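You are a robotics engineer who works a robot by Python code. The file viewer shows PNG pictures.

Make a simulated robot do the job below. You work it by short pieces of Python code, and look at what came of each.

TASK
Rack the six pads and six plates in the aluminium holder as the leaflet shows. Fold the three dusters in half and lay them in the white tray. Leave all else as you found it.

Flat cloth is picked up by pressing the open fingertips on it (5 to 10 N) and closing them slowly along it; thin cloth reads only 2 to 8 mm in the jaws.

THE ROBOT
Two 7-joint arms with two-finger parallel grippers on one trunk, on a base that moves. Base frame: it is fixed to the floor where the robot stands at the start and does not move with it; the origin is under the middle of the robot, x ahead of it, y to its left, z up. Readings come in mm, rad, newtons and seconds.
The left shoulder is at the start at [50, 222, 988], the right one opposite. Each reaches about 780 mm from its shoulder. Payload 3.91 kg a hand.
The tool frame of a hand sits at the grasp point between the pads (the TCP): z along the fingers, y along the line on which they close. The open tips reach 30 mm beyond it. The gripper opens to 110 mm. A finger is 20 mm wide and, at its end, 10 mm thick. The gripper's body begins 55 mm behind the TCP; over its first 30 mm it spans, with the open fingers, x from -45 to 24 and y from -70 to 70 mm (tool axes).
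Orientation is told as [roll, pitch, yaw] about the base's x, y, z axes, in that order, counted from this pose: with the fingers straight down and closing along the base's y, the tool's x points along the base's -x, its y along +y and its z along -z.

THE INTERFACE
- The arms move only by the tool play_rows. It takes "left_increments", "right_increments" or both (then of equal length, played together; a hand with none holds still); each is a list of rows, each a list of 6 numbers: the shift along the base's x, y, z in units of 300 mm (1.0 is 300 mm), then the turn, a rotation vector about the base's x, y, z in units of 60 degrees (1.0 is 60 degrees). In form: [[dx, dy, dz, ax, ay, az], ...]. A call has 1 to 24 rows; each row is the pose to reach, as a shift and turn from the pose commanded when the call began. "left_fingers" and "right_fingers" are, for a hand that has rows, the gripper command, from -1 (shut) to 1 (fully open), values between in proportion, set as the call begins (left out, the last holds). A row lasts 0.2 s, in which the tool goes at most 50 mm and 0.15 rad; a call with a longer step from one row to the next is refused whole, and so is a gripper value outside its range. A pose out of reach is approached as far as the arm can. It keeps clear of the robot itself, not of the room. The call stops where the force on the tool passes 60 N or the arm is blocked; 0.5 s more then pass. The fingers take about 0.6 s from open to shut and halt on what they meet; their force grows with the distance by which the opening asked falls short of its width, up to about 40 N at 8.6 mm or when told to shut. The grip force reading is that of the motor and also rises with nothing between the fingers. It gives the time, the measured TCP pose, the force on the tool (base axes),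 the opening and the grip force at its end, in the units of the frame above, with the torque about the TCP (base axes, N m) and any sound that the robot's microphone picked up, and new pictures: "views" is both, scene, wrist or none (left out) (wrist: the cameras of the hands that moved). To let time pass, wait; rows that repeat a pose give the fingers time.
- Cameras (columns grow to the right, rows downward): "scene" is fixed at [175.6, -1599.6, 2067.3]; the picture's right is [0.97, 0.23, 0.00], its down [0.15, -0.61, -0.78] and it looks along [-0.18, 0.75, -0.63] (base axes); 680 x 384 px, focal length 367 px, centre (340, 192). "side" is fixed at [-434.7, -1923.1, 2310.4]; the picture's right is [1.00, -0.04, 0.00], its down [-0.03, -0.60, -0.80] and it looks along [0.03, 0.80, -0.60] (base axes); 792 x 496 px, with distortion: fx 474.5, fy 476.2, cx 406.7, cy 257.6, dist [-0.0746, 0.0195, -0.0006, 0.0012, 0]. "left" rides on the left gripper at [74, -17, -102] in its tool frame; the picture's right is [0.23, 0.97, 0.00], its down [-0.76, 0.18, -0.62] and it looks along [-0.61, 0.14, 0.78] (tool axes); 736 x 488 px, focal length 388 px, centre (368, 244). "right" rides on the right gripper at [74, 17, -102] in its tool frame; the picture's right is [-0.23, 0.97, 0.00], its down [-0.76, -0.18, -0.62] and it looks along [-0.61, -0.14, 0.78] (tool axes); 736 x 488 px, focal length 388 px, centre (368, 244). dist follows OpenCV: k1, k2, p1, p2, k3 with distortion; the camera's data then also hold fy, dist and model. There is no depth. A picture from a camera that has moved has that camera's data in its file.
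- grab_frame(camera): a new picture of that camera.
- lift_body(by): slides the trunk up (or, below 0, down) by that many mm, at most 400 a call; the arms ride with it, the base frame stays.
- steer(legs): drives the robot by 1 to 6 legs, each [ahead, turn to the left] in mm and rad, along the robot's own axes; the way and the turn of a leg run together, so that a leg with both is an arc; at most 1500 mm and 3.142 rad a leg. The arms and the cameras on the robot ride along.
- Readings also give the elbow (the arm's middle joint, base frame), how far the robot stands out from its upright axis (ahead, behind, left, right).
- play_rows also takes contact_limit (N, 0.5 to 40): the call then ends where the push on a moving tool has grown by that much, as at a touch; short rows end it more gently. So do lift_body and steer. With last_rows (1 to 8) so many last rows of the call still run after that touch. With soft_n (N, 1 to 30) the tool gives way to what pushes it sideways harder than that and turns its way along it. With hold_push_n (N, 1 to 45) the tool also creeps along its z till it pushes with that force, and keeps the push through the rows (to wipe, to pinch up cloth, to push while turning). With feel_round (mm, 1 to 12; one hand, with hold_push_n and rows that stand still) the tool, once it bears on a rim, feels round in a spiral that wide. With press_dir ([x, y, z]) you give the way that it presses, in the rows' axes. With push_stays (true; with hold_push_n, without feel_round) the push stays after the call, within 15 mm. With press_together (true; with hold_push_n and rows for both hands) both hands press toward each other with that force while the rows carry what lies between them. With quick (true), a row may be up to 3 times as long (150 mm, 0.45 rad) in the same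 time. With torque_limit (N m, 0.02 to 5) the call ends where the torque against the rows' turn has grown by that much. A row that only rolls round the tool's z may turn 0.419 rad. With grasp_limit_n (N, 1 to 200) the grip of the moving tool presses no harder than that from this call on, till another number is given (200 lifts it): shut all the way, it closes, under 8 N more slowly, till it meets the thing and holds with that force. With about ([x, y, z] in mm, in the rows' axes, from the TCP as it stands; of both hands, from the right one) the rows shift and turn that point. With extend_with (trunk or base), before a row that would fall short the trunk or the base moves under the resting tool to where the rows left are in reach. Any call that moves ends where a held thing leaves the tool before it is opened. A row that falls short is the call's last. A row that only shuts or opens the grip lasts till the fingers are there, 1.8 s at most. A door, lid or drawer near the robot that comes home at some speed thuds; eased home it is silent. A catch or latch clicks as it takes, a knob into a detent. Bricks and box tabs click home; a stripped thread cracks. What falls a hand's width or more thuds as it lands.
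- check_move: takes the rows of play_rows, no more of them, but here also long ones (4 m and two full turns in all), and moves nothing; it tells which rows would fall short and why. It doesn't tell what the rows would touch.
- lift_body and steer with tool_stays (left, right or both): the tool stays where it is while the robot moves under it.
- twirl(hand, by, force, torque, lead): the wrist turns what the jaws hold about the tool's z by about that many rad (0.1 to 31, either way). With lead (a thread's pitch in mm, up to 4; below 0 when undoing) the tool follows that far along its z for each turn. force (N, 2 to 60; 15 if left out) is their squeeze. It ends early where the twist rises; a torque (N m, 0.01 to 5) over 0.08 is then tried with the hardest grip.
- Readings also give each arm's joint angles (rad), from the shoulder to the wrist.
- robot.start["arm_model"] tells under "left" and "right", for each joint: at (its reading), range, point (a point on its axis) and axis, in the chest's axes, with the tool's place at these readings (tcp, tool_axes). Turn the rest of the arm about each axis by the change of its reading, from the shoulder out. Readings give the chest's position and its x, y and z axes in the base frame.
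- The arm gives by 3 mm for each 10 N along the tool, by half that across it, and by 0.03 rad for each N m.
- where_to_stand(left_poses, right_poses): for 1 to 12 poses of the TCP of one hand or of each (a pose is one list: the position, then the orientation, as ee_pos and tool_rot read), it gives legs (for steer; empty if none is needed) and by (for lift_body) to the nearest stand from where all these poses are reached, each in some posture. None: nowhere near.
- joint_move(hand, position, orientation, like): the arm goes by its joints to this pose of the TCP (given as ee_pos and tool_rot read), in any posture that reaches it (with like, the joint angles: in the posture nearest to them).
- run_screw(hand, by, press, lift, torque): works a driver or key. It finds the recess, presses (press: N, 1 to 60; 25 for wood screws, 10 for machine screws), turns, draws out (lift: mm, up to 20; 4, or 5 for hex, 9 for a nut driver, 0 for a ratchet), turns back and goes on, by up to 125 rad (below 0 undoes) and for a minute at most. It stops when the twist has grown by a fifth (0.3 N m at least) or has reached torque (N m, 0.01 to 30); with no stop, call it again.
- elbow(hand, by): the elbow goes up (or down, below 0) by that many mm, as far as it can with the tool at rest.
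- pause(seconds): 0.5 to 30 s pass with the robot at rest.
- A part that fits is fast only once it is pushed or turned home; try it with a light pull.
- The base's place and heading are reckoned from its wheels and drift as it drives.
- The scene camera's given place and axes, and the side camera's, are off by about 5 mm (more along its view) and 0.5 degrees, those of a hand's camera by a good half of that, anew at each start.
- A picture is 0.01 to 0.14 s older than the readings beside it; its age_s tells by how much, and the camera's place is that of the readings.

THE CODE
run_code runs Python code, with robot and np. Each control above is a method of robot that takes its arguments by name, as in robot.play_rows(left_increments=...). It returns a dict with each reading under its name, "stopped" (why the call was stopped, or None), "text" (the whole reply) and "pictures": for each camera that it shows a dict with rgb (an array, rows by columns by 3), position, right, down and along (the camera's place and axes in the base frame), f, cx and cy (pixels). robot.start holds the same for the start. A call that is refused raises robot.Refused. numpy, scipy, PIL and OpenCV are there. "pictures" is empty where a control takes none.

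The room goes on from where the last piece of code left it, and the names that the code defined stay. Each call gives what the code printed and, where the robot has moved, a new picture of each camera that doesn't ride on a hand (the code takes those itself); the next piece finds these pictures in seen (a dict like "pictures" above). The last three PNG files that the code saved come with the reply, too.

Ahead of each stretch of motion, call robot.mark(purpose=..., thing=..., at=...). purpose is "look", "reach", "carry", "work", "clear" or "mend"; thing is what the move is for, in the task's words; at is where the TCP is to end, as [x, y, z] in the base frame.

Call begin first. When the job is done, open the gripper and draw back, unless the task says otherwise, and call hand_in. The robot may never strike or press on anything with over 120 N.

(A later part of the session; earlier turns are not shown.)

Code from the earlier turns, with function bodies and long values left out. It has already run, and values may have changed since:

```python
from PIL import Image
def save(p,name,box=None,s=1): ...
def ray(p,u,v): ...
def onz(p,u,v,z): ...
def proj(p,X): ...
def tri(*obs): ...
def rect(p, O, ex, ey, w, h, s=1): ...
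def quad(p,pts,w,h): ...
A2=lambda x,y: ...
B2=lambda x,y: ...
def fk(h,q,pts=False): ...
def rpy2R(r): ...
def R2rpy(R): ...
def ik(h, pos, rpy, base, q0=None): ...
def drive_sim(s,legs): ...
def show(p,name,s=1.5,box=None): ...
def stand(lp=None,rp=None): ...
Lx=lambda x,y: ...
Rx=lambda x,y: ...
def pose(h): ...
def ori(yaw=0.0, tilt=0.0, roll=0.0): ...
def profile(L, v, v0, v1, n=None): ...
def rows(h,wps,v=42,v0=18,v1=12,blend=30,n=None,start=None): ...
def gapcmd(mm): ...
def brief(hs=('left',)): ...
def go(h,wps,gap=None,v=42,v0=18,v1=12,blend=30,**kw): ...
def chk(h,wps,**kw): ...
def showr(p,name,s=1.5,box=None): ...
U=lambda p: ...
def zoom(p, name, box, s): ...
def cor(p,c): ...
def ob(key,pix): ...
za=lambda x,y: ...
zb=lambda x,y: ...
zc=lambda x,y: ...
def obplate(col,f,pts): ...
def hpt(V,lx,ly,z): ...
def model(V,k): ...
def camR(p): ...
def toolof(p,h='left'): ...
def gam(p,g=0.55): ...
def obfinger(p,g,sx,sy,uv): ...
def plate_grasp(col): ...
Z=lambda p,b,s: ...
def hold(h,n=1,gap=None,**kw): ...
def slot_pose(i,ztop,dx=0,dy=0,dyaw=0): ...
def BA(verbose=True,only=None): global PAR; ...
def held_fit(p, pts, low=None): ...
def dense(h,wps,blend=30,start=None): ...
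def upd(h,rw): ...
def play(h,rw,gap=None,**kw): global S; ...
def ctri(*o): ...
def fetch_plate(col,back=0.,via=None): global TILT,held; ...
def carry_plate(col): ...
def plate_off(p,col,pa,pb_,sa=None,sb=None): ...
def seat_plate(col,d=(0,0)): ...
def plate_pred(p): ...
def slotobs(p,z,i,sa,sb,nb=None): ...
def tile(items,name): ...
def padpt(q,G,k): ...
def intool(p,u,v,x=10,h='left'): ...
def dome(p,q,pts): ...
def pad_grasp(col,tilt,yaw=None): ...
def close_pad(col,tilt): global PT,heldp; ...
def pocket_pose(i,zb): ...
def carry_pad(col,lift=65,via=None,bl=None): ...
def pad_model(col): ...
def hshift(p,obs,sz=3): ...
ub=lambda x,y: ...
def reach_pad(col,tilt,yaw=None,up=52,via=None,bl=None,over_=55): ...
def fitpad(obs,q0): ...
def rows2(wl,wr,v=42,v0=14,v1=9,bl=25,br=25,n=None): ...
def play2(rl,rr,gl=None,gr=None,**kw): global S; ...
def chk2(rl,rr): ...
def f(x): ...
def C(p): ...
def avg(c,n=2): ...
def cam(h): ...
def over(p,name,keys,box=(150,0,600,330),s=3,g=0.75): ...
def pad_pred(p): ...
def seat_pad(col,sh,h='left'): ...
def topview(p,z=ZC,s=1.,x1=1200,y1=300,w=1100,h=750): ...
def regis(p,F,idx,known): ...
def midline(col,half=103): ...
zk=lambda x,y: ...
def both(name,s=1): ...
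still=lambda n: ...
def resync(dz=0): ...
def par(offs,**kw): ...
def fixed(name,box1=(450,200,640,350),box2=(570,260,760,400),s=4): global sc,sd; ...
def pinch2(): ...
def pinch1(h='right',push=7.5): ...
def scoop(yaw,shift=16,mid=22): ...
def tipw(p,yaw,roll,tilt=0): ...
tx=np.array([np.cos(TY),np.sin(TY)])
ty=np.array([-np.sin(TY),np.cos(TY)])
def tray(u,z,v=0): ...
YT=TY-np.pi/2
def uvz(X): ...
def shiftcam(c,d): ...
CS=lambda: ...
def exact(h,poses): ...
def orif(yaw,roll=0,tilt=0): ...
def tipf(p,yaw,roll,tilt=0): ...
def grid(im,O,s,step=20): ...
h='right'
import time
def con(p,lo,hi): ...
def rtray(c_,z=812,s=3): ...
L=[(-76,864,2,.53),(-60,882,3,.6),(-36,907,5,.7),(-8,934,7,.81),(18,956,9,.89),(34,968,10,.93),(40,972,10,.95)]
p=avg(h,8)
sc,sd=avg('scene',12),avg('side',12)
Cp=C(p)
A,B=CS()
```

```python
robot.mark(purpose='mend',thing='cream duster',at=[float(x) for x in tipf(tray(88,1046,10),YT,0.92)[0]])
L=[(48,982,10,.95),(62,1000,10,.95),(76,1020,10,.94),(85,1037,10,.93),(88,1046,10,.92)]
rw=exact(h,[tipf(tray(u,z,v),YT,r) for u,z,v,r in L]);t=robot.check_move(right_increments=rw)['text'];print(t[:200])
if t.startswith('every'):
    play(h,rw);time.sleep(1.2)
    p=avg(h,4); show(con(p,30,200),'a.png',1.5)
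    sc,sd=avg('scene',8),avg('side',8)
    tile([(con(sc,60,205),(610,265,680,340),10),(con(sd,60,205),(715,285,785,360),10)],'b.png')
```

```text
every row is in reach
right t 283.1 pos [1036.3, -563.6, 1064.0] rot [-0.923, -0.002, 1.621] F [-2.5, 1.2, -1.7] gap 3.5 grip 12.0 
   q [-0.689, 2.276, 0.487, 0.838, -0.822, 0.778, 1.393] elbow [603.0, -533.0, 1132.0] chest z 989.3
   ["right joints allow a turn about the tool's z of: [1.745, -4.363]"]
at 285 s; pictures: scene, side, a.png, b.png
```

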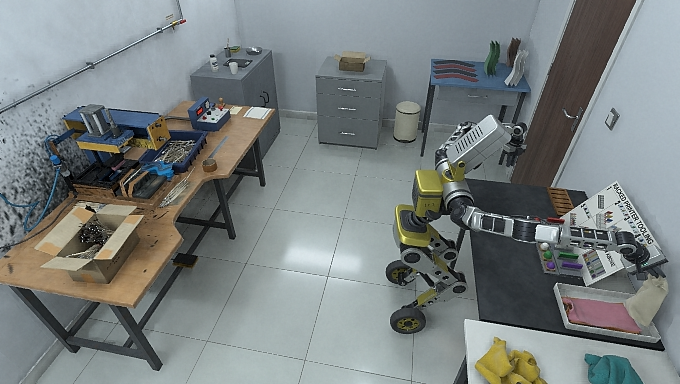

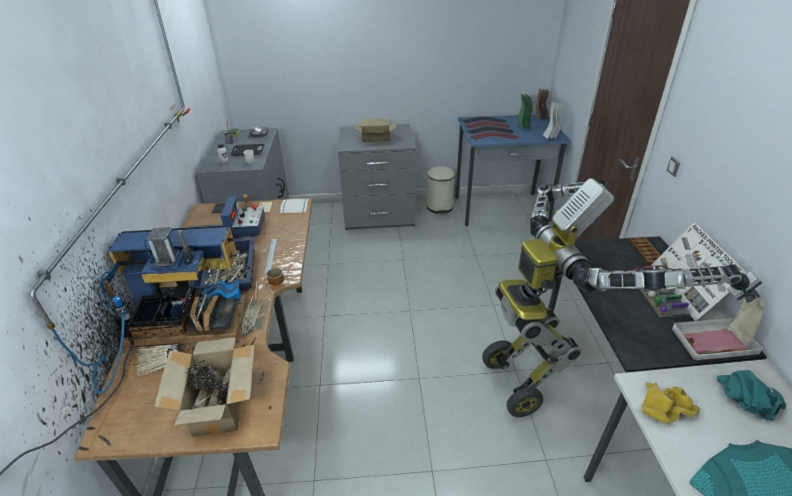

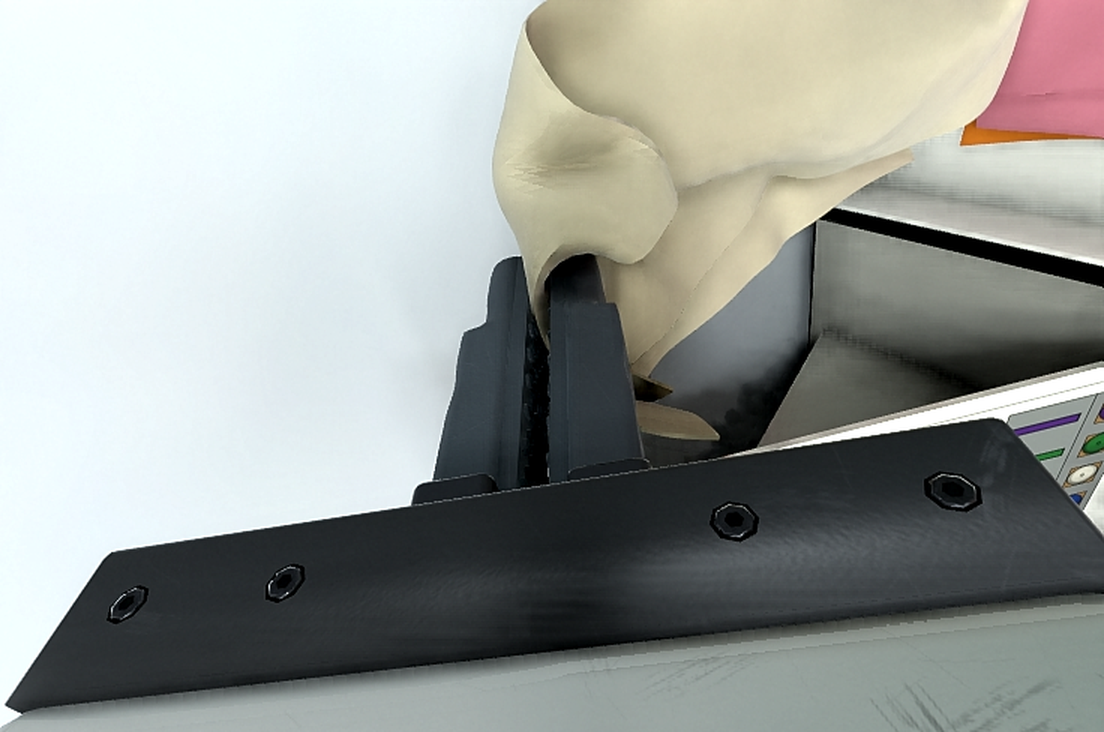

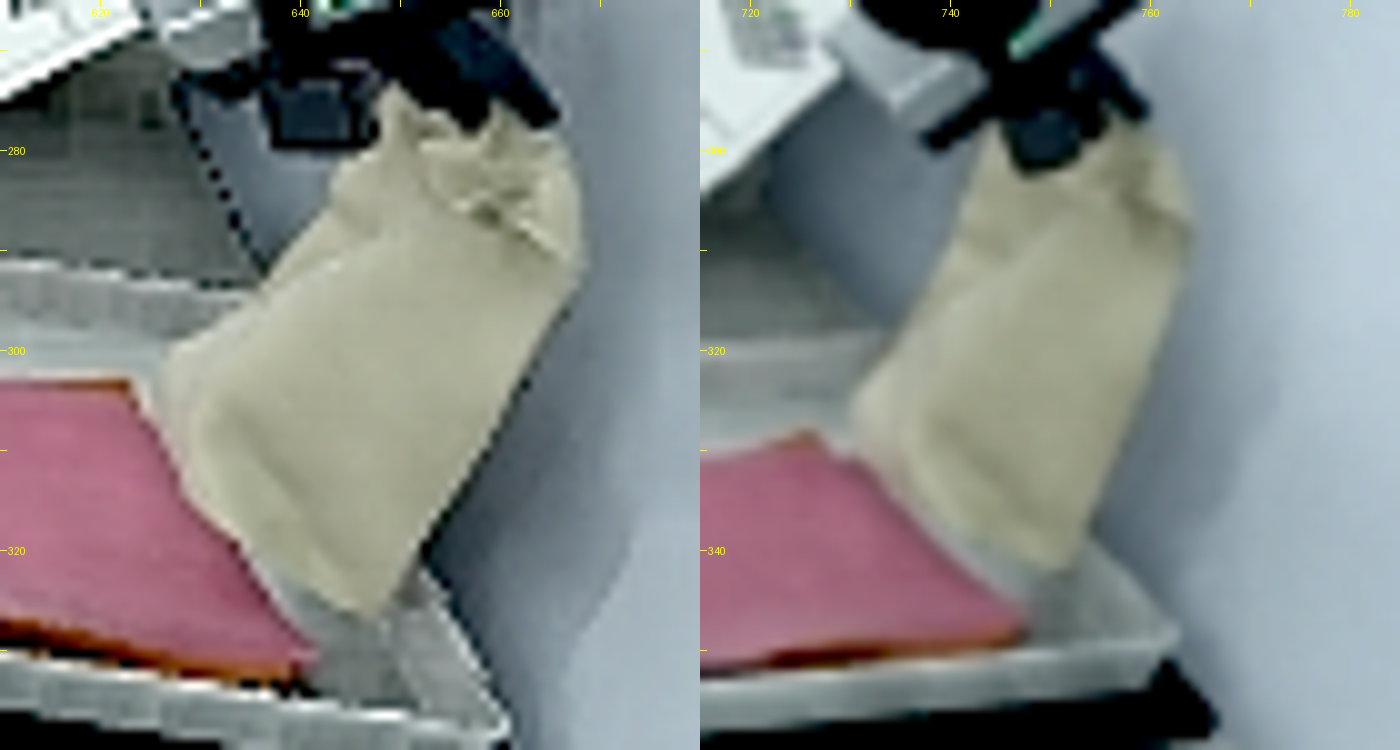

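```python
p=avg(h,8);Cp=C(p);A,B=CS()
show(con(p,50,200),'a.png',5,(480,0,736,190))
X,e=tri((A,626,301),(B,730,325.5),(Cp,985/1.5,108/1.5));print('bottom +y',uvz(X).round(0),e)
for nm,a_,b_ in [('bottom +y',(626,301),(730,325.5)),('mid',(629,315),(735,334.5)),('crease',(647,326),(751,342))]:
    X,e=tri((A,*a_),(B,*b_));print(nm,uvz(X).round(0),e)
for nm,uv in [('top corner',(912/1.5,160/1.5)),('bottom',(985/1.5,108/1.5)),('bottom2',(1025/1.5,5/1.5))]:
    print(nm,[uvz(onz(Cp,*uv,z)).round(0).tolist() for z in (830,840,850,860,870)])
```

```text
bottom +y [ 66.  27. 868.] [2.2, 2.6, 1.6]
bottom +y [ 83.  45. 849.] [0.2, 0.2]
mid [ 74. -12. 844.] [4.1, 4.1]
crease [121. -53. 842.] [0.8, 0.8]
top corner [[107.0, 65.0, 830.0], [102.0, 61.0, 840.0], [97.0, 56.0, 850.0], [92.0, 51.0, 860.0], [87.0, 46.0, 870.0]]
bottom [[81.0, 40.0, 830.0], [77.0, 36.0, 840.0], [73.0, 32.0, 850.0], [69.0, 28.0, 860.0], [65.0, 24.0, 870.0]]
bottom2 [[75.0, 2.0, 830.0], [71.0, -0.0, 840.0], [68.0, -3.0, 850.0], [64.0, -5.0, 860.0], [60.0, -8.0, 870.0]]
at 285 s; pictures: a.png
```

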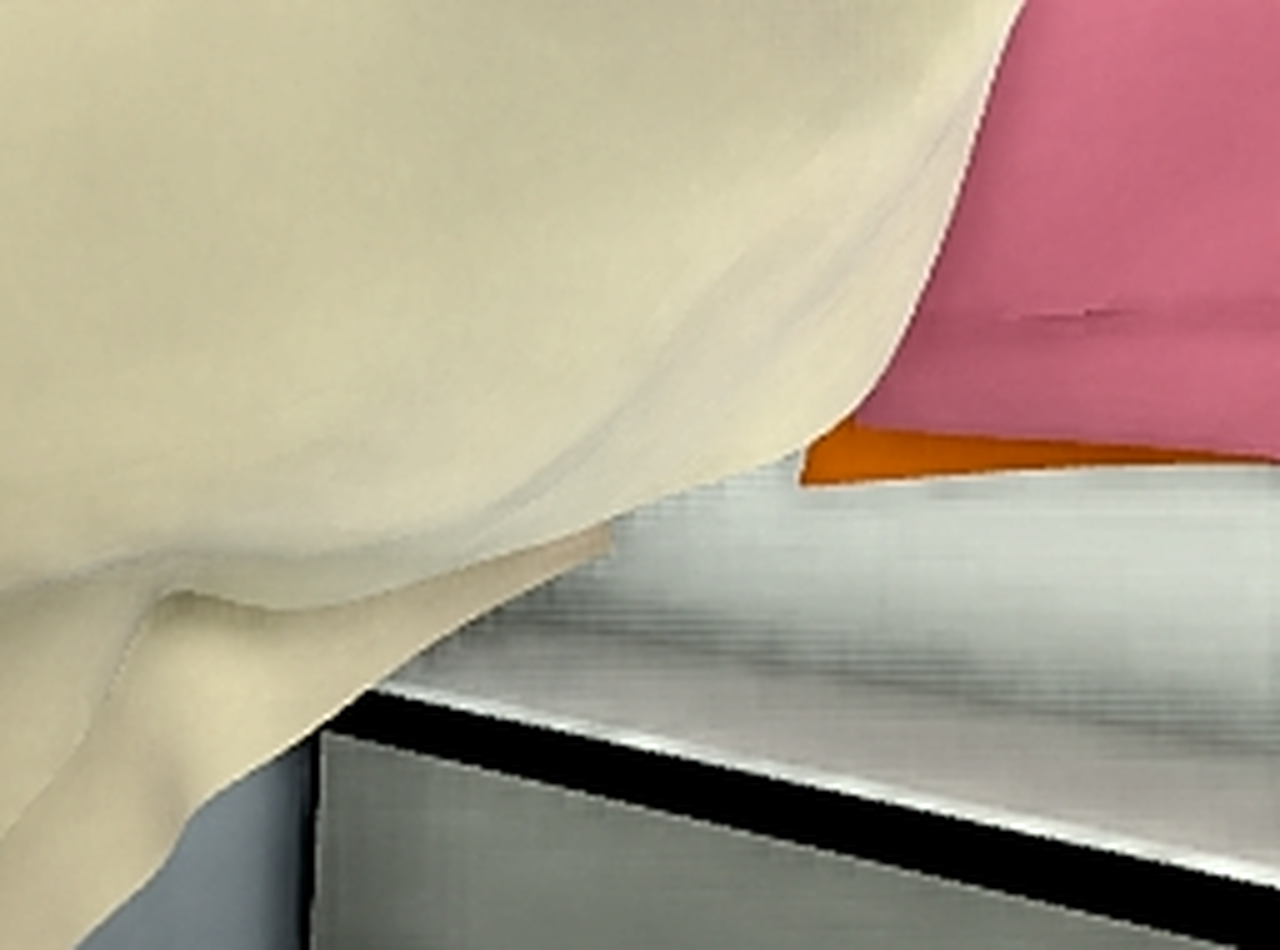

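```python
robot.mark(purpose='mend',thing='cream duster',at=[float(x) for x in tipf(tray(138,1021,4),YT-0.2,1.15)[0]])
L=[(91,1039,9,.95,-.03),(98,1030,8,1.0,-.08),(110,1025,6,1.05,-.13),(123,1023,5,1.1,-.17),(133,1022,4,1.13,-.19),(138,1021,4,1.15,-.2)]
rw=exact(h,[tipf(tray(u,z,v),YT+y_,r) for u,z,v,r,y_ in L]);t=robot.check_move(right_increments=rw)['text'];print(t[:200])
if t.startswith('every'):
    play(h,rw);time.sleep(1.0)
    p=avg(h,4); show(con(p,30,200),'a.png',1.5)
    sc,sd=avg('scene',8),avg('side',8)
    tile([(con(sc,60,205),(610,270,680,345),10),(con(sd,60,205),(715,290,785,365),10)],'b.png')
```

```text
every row is in reach
right t 286.5 pos [1082.9, -561.8, 1032.9] rot [-1.147, -0.002, 1.422] F [-2.7, -1.1, 1.1] gap 3.5 grip 12.0 
   q [-0.773, 2.398, 0.236, 0.923, -0.96, 0.302, 1.862] elbow [626.0, -505.0, 1135.0] chest z 989.3
   ["right joints allow a turn about the tool's z of: [1.745, -5.061]"]
at 287 s; pictures: scene, side, a.png, b.png
```

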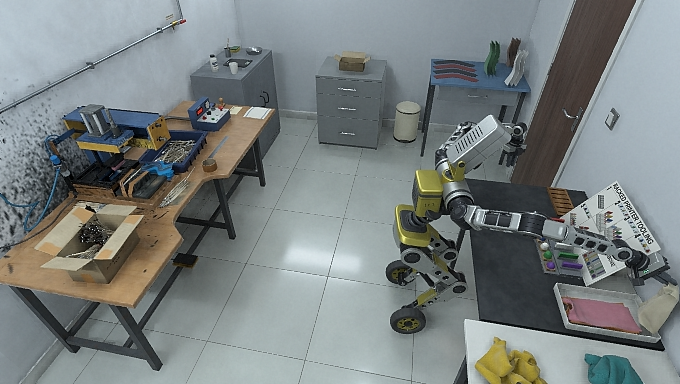

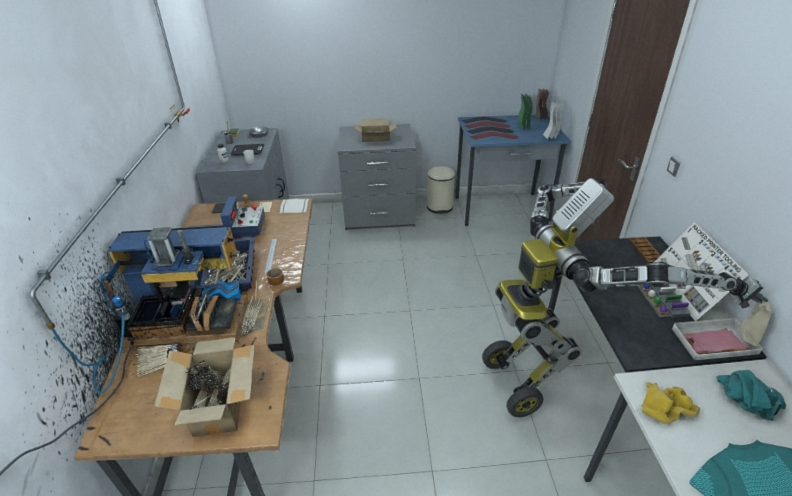

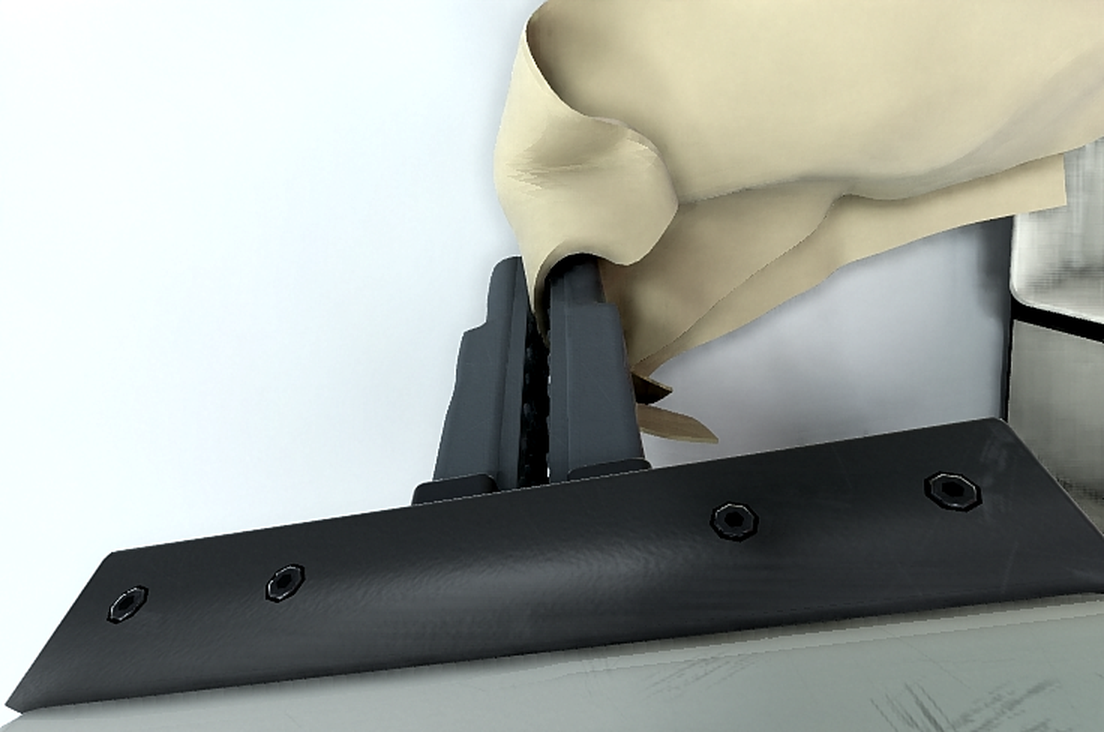

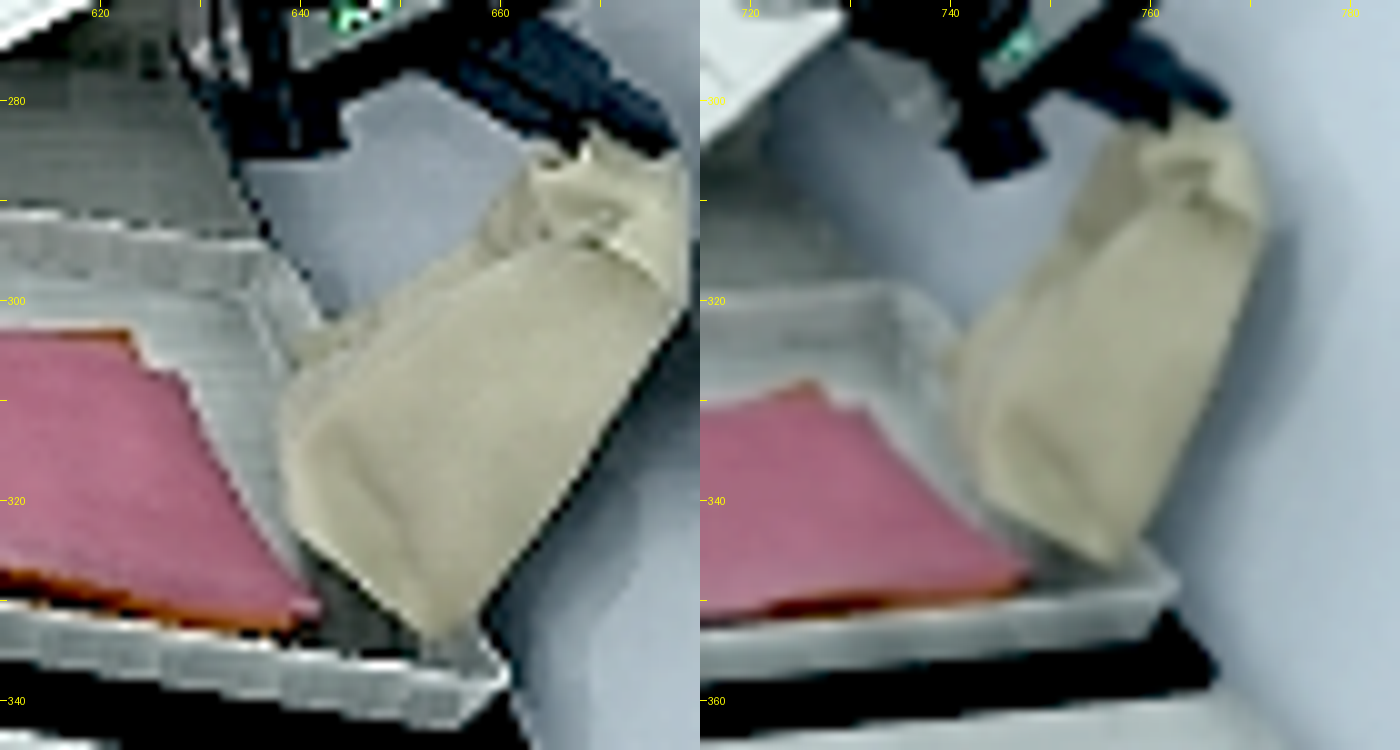

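```python
A,B=CS();Cp=C(p)
for nm,a_,b_ in [('bottom +y',(638.5,309.5),(740.5,331)),('mid',(640,323),(743.5,339.5)),('crease',(653,333.5),(757,347))]:
    X,e=tri((A,*a_),(B,*b_));print(nm,uvz(X).round(0),e,[uvz(onz(A,*a_,z)).round(0).tolist() for z in (815,825,835)])
X,e=tri((A,638.5,304),(B,738.5,325),(Cp,1066/1.5,206/1.5));print('top corner',uvz(X).round(0),e)
```

```text
bottom +y [125.  22. 835.] [1.9, 1.9] [[141.0, 40.0, 815.0], [133.0, 32.0, 825.0], [125.0, 24.0, 835.0]]
mid [118. -23. 821.] [3.4, 3.4] [[122.0, -23.0, 815.0], [114.0, -30.0, 825.0], [107.0, -38.0, 835.0]]
crease [131. -81. 840.] [1.4, 1.4] [[151.0, -61.0, 815.0], [143.0, -68.0, 825.0], [135.0, -75.0, 835.0]]
top corner [133.  50. 839.] [1.9, 1.4, 1.2]
at 287 s; pictures: none, as the robot has not moved
```

```python
robot.mark(purpose='carry',thing='cream duster',at=[float(x) for x in tipf(tray(-92,828,0),YT,0.4)[0]])
L=[(137,1014,4,1.15,-.2),(133,1005,4,1.14,-.2),(120,997,5,1.12,-.19),(95,990,5,1.08,-.15),(62,980,4,1.0,-.1),(28,962,3,.92,-.05),(-4,936,2,.83,-.02),(-32,908,1,.74,0),(-55,886,0,.65,0),(-72,870,0,.57,0),(-83,861,0,.52,0),(-88,858,0,.5,0)]
rw=exact(h,[tipf(tray(u,z,v),YT+y_,r) for u,z,v,r,y_ in L]);t=robot.check_move(right_increments=rw)['text'];print(t[:200])
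if t.startswith('every'):
    play(h,rw)
    p=avg(h,6); show(con(p,30,200),'a.png',1.5)
    sc,sd=avg('scene',8),avg('side',8)
    tile([(con(sc,60,215),(555,285,650,340),9),(con(sd,60,215),(678,315,755,360),9)],'b.png')
    show(con(p,70,200),'c.png',4,(80,0,400,260))
```

```text
every row is in reach
right t 289.9 pos [869.5, -582.1, 884.2] rot [-0.503, -0.004, 1.62] F [-1.0, -1.5, -0.7] gap 3.5 grip 11.6 
   q [-0.059, 2.082, -0.274, 1.6, -1.073, 0.757, 1.641] elbow [501.0, -598.0, 1130.0] chest z 990.0
   ["right joints allow a turn about the tool's z of: [2.094, -4.712]"]
at 290 s; pictures: scene, side, a.png, b.png, c.png
```

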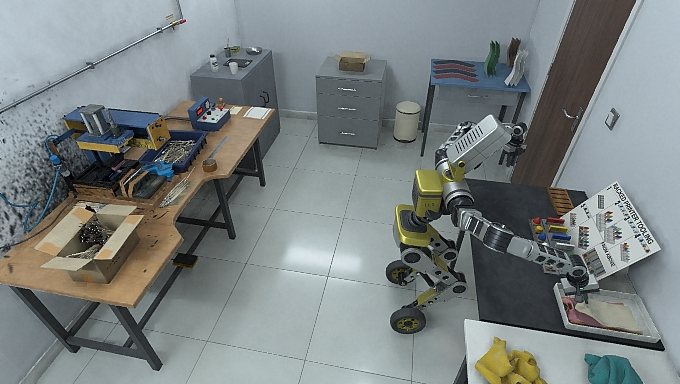

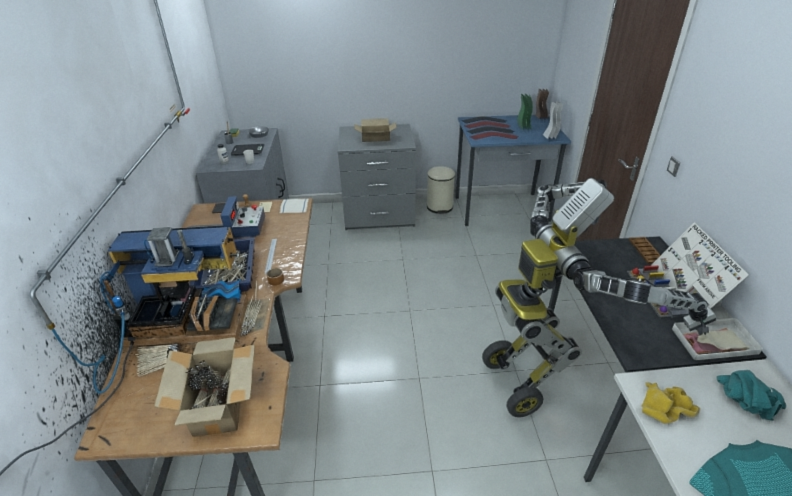

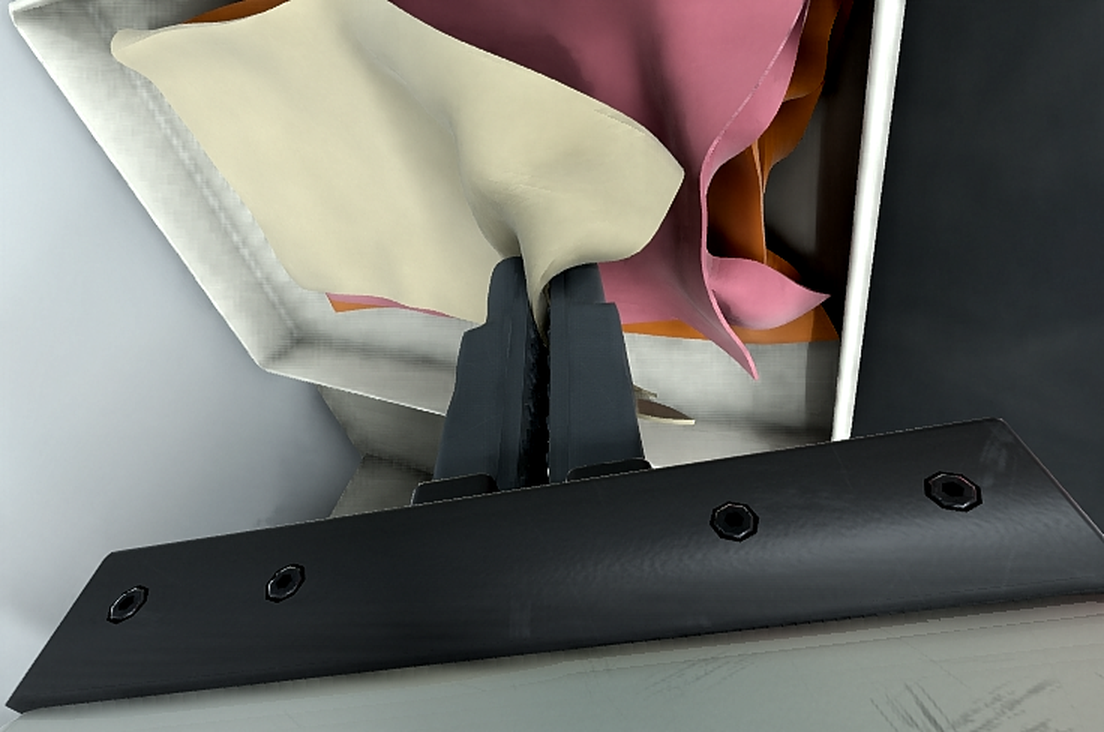

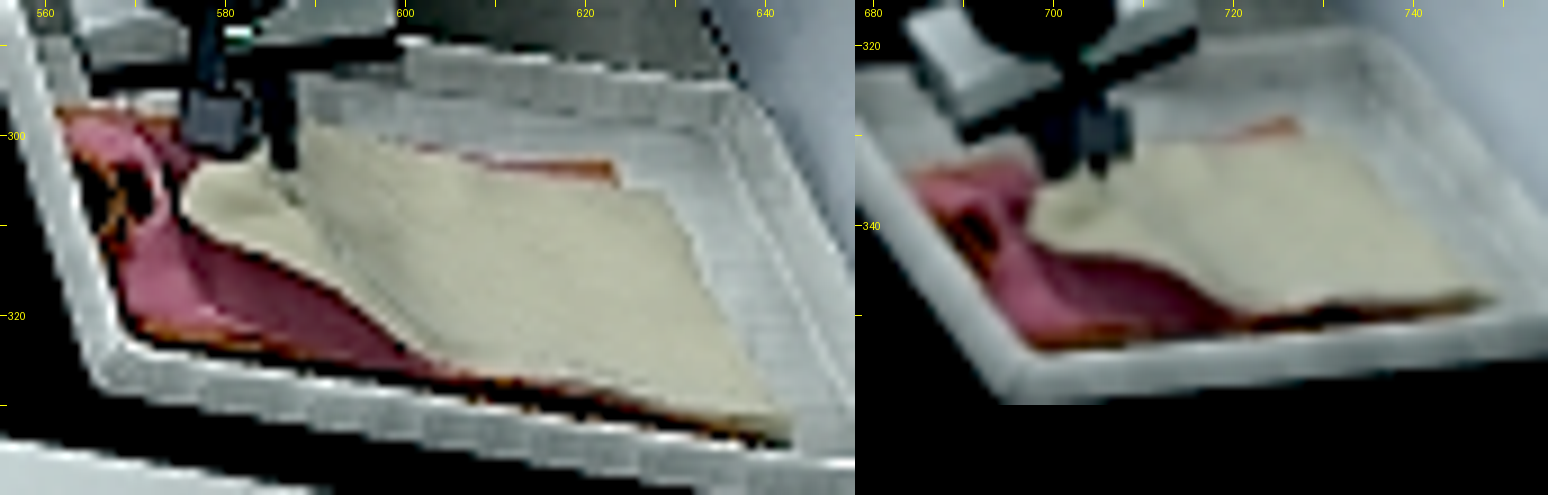

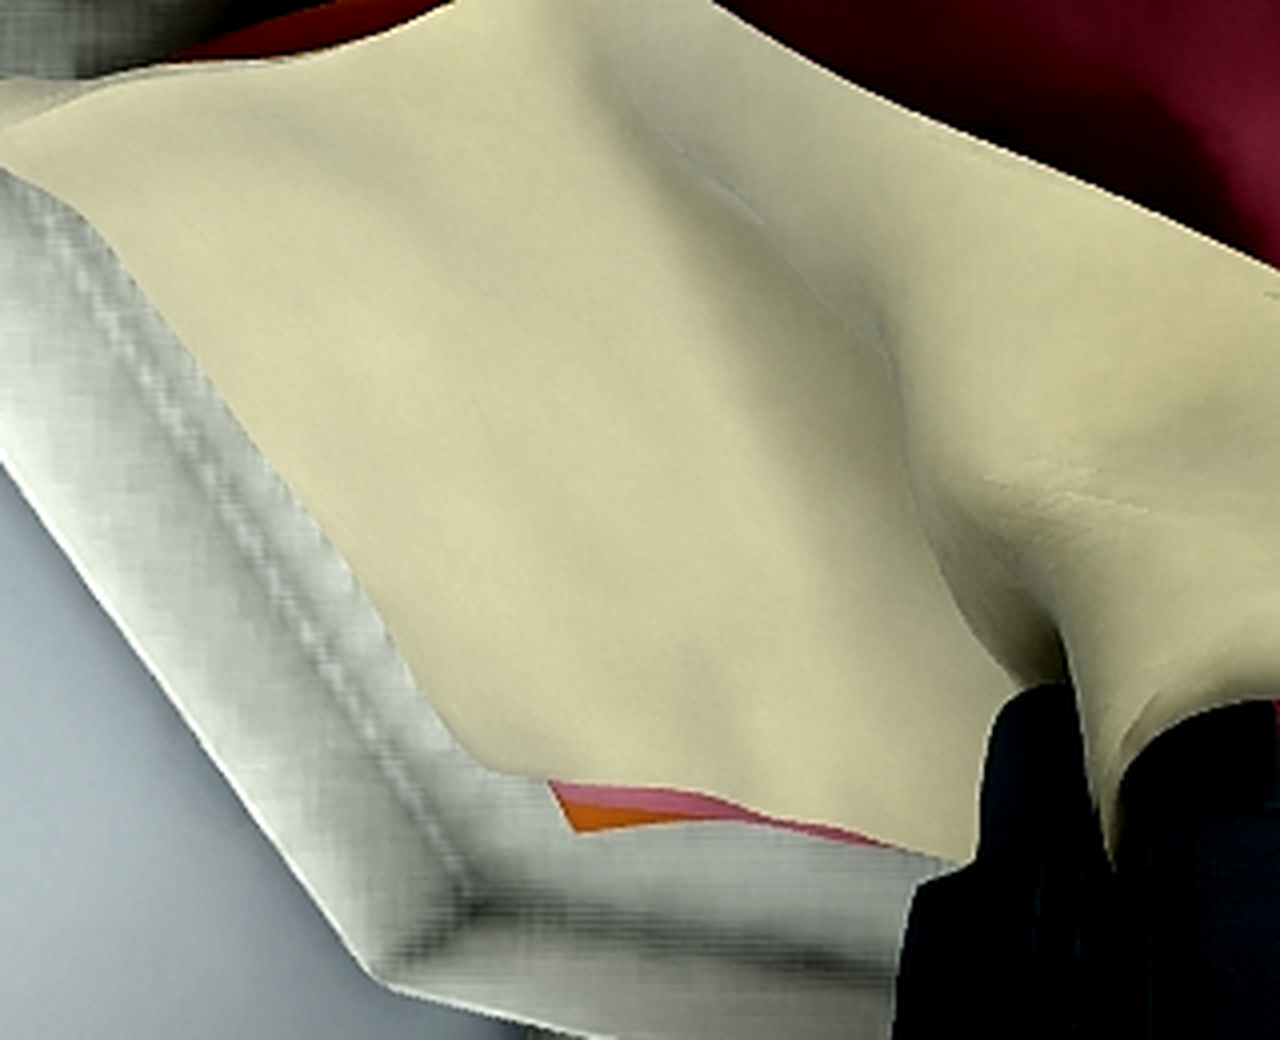

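```python
p=avg(h,12);Cp=C(p);pE=p
show(con(p,100,190),'a.png',9,(160,130,290,230))
sc,sd=avg('scene',16),avg('side',16);A,B=CS()
tile([(con(sc,110,200),(600,295,648,338),16),(con(sd,110,200),(712,320,754,355),16)],'b.png')
for nm,a_,b_,c_ in [('crease far',(642.6,331),(748.5,348),(112/1.5,45/1.5)),('top far',(628.5,306.5),(731,329.5),(80+485/4,768/4))]:
    X,e=tri((A,*a_),(B,*b_),(Cp,*c_));print(nm,uvz(X).round(0),e)
Image.fromarray(np.vstack([rtray(con(A,60,215),813),rtray(con(Cp,50,200),813)])).save('c.png')
```

```text
crease far [102. -73. 831.] [3.5, 3.0, 0.7]
top far [112.  53. 809.] [0.5, 1.9, 1.5]
at 290 s; pictures: a.png, b.png, c.png
```

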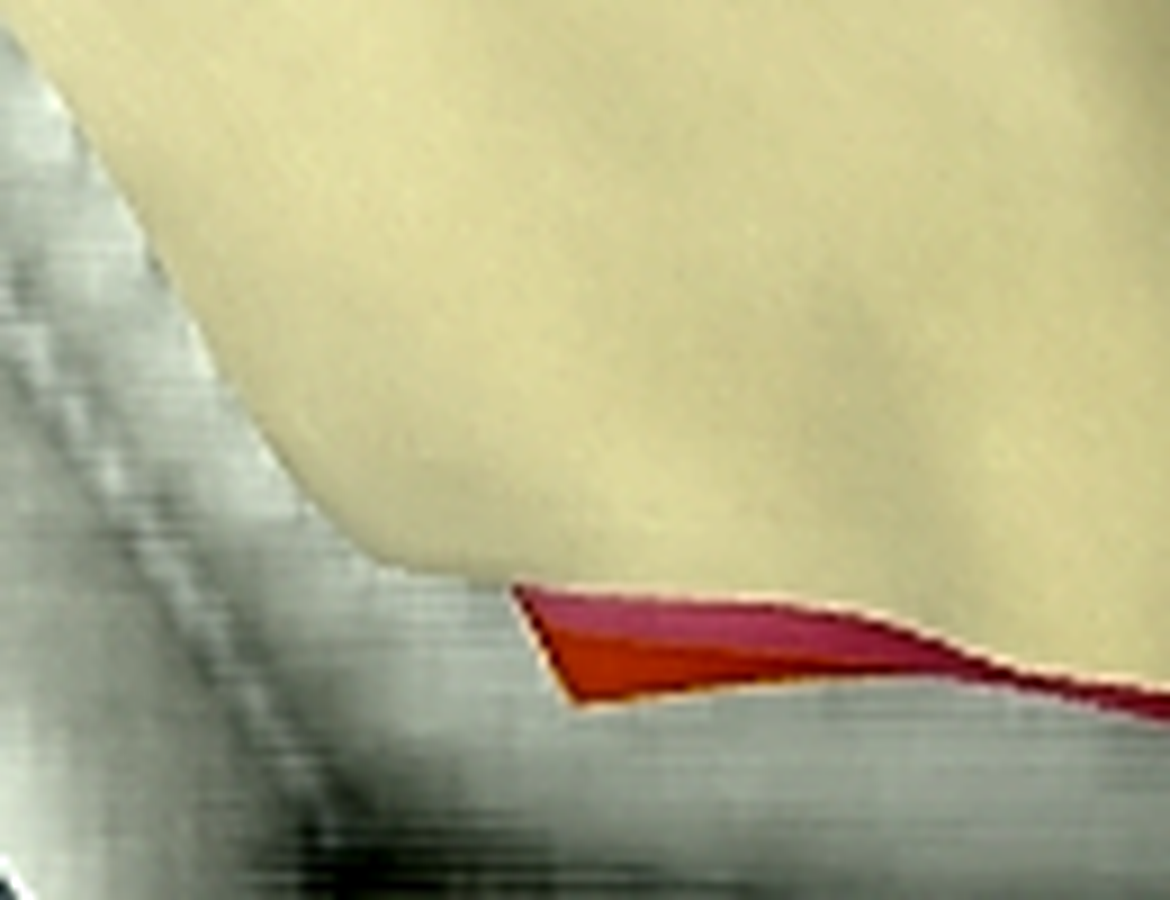

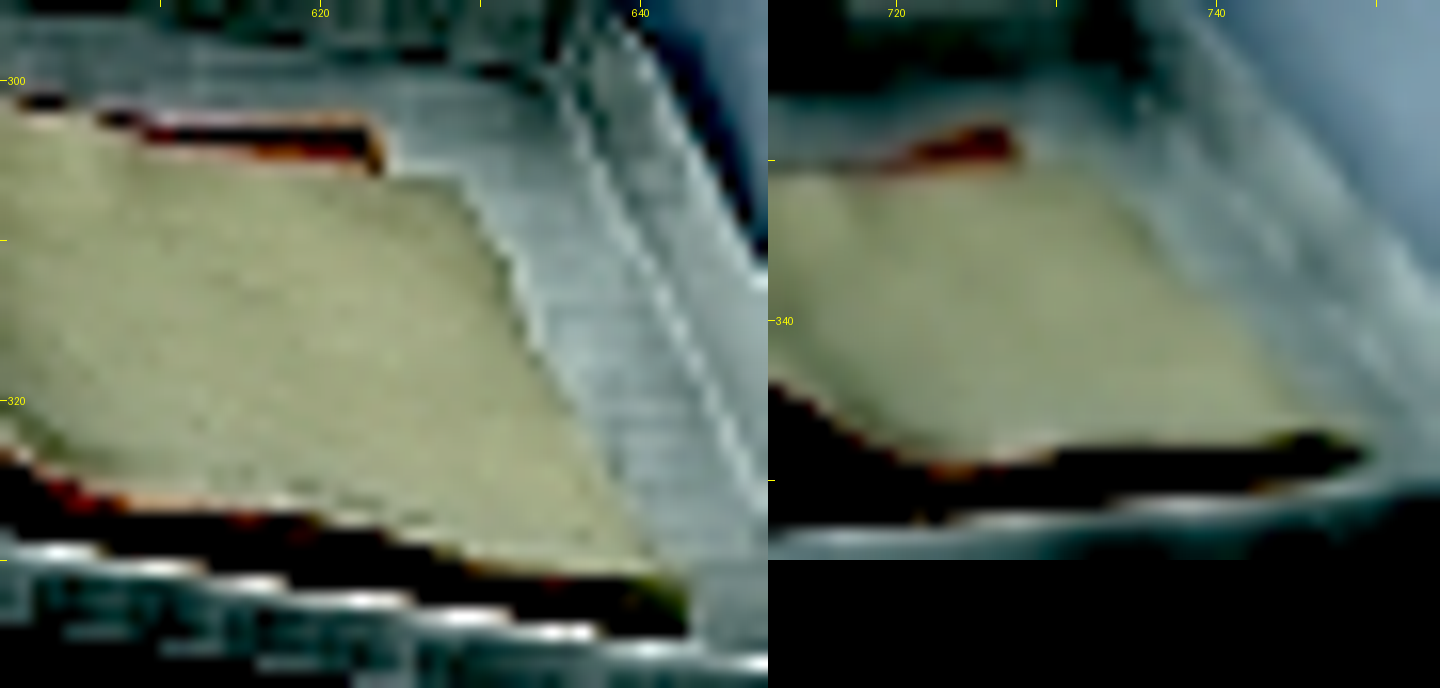

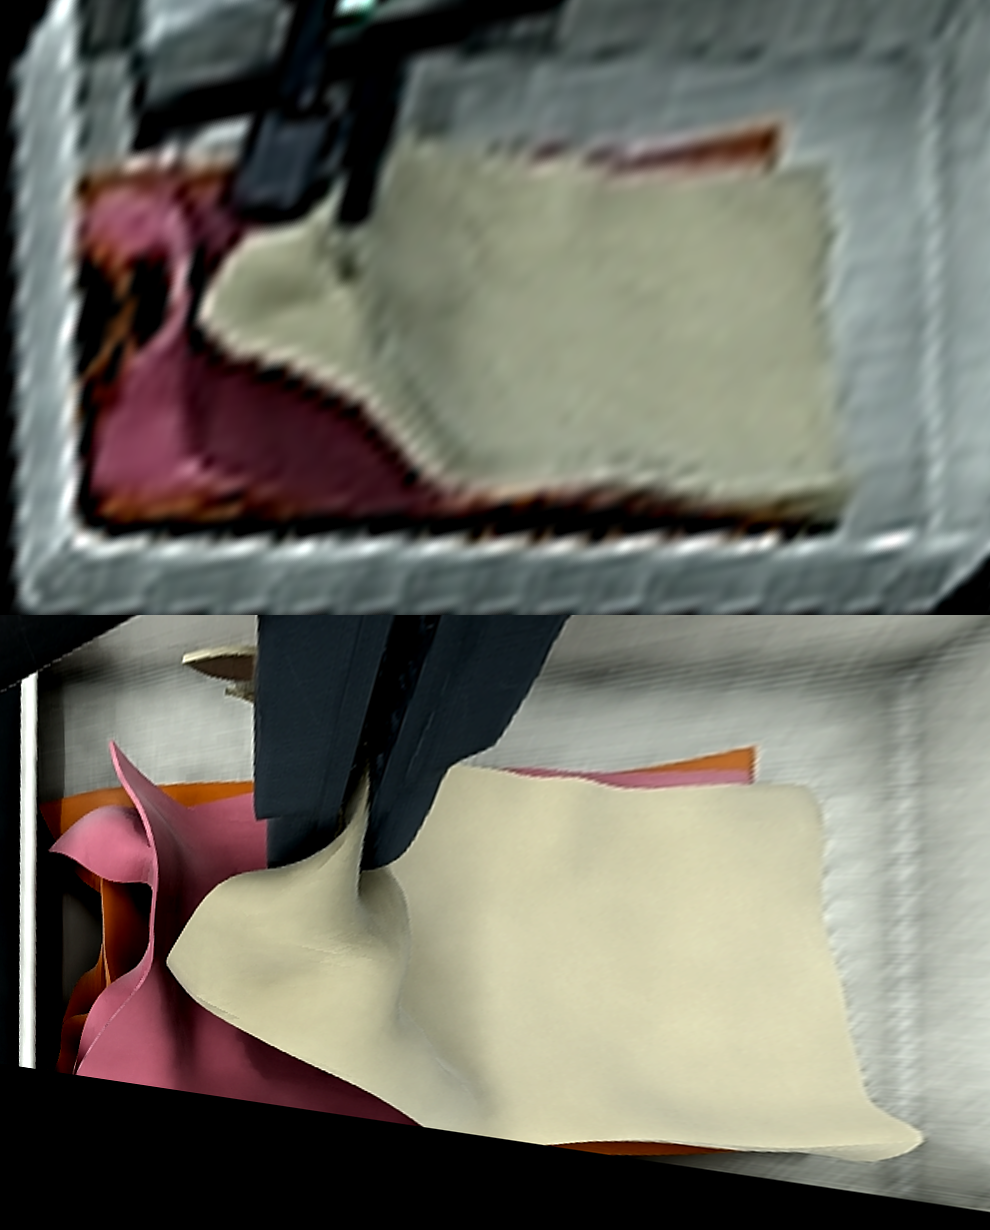

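```python
tile([(con(sc,40,215),(555,290,590,328),20),(con(sd,40,215),(678,322,712,358),20)],'b.png')
show(con(p,20,190),'a.png',4,(420,0,600,270))
def epi(c1,uv,c2,zs=(810,820,830,840,850)):
    return [(z,uvz(onz(c1,*uv,z))[:2].round(0).tolist(),proj(c2,onz(c1,*uv,z)[None])[0].round(1).tolist()) for z in zs]
for nm,uv in [('pink top corner',(757/1.5,379/1.5)),('pink bottom corner',(829/1.5,296/1.5)),('pink crest',(704/1.5,190/1.5))]:
    print(nm,epi(Cp,uv,A))
```

```text
pink top corner [(810, [-127.0, 66.0], [562.5, 293.7]), (820, [-130.0, 56.0], [563.4, 294.0]), (830, [-133.0, 47.0], [564.2, 294.3]), (840, [-135.0, 38.0], [565.1, 294.6]), (850, [-138.0, 28.0], [566.0, 294.9])]
pink bottom corner [(810, [-148.0, 29.0], [559.4, 300.4]), (820, [-150.0, 22.0], [560.4, 300.3]), (830, [-151.0, 15.0], [561.5, 300.2]), (840, [-152.0, 8.0], [562.6, 300.2]), (850, [-153.0, 1.0], [563.7, 300.1])]
pink crest [(810, [-114.0, -4.0], [570.9, 308.9]), (820, [-117.0, -9.0], [571.3, 308.3]), (830, [-121.0, -14.0], [571.7, 307.7]), (840, [-124.0, -18.0], [572.1, 307.1]), (850, [-128.0, -23.0], [572.5, 306.5])]
at 290 s; pictures: b.png, a.png
```

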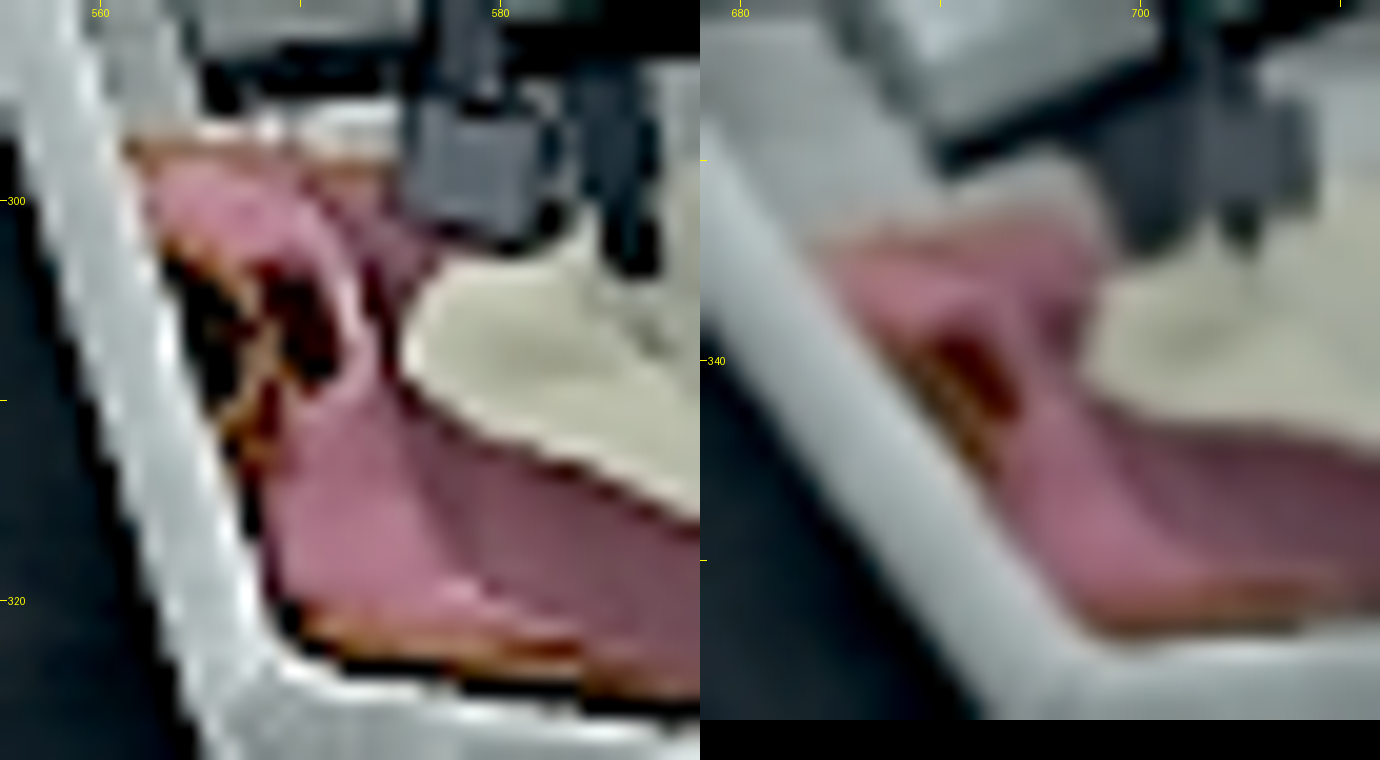

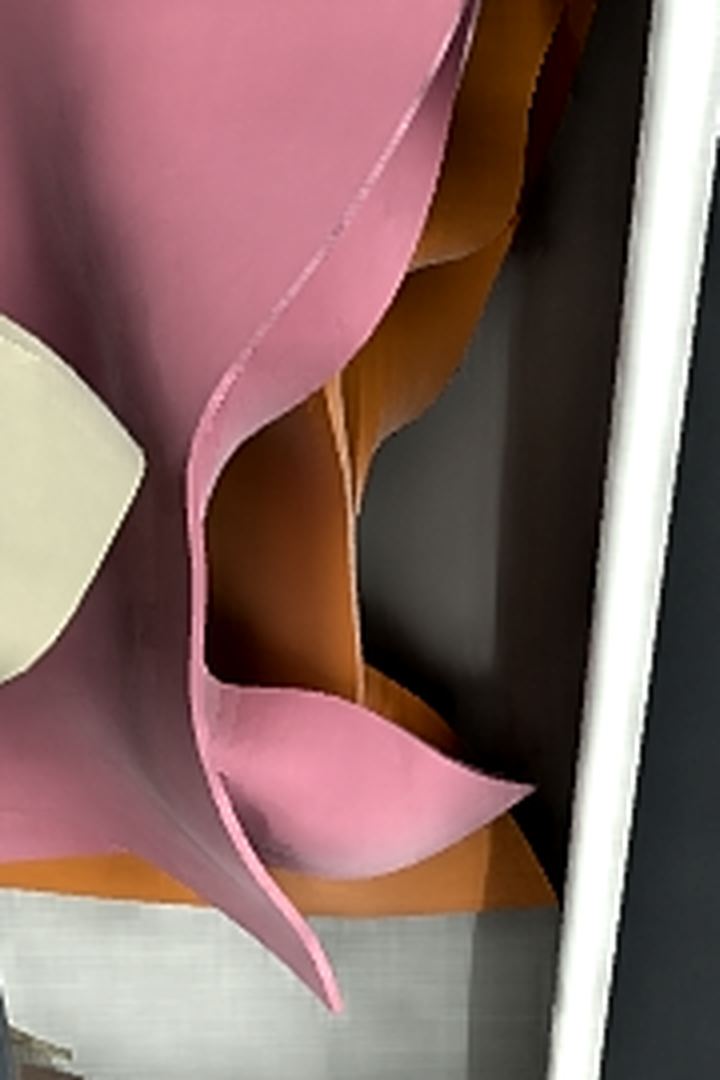

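```python
rw=exact(h,[tipf(tray(u,z,0),YT,r) for u,z,r in [(-90,848,.47),(-91.5,838,.44),(-92.5,829,.41),(-93,824,.4)]])
play(h,rw)
p0_=cam(h)
robot.mark(purpose='clear',thing='cream duster',at=[float(x) for x in tipf(tray(-108,876),YT,0.2)[0]])
rw=exact(h,[tipf(tray(u,z,0),YT,r) for u,z,r in [(-93,824,.4),(-93.5,825,.39),(-95,828,.37),(-99,839,.33),(-104,858,.27),(-108,876,.2)]])
play(h,rw,22)
sc,sd=avg('scene',6),avg('side',6)
tile([(con(sc,40,215),(550,280,650,340),8),(con(sd,40,215),(673,312,755,360),8)],'b.png')
p=avg(h,4);pF=p; show(con(p,20,200),'a.png',1.5); show(con(p0_,20,200),'c.png',1.2)
```

```text
right t 291.1 pos [868.2, -582.4, 851.9] rot [-0.4, -0.003, 1.62] F [-1.5, -0.8, 1.0] gap 3.5 grip 10.9 
   q [-0.211, 2.053, -0.182, 1.546, -1.079, 0.815, 1.637] elbow [521.0, -597.0, 1119.0] chest z 990.9
   ["right joints allow a turn about the tool's z of: [2.094, -4.712]"]
right t 293.0 pos [858.1, -582.6, 905.7] rot [-0.199, 0.0, 1.62] F [-0.2, -0.9, -1.5] gap 22.3 grip 0.1 
   q [-0.297, 2.162, -0.045, 1.377, -0.92, 1.15, 1.543] elbow [537.0, -575.0, 1143.0] chest z 990.9
   ["right joints allow a turn about the tool's z of: [1.745, -4.538]"]
at 293 s; pictures: scene, side, b.png, a.png, c.png
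```

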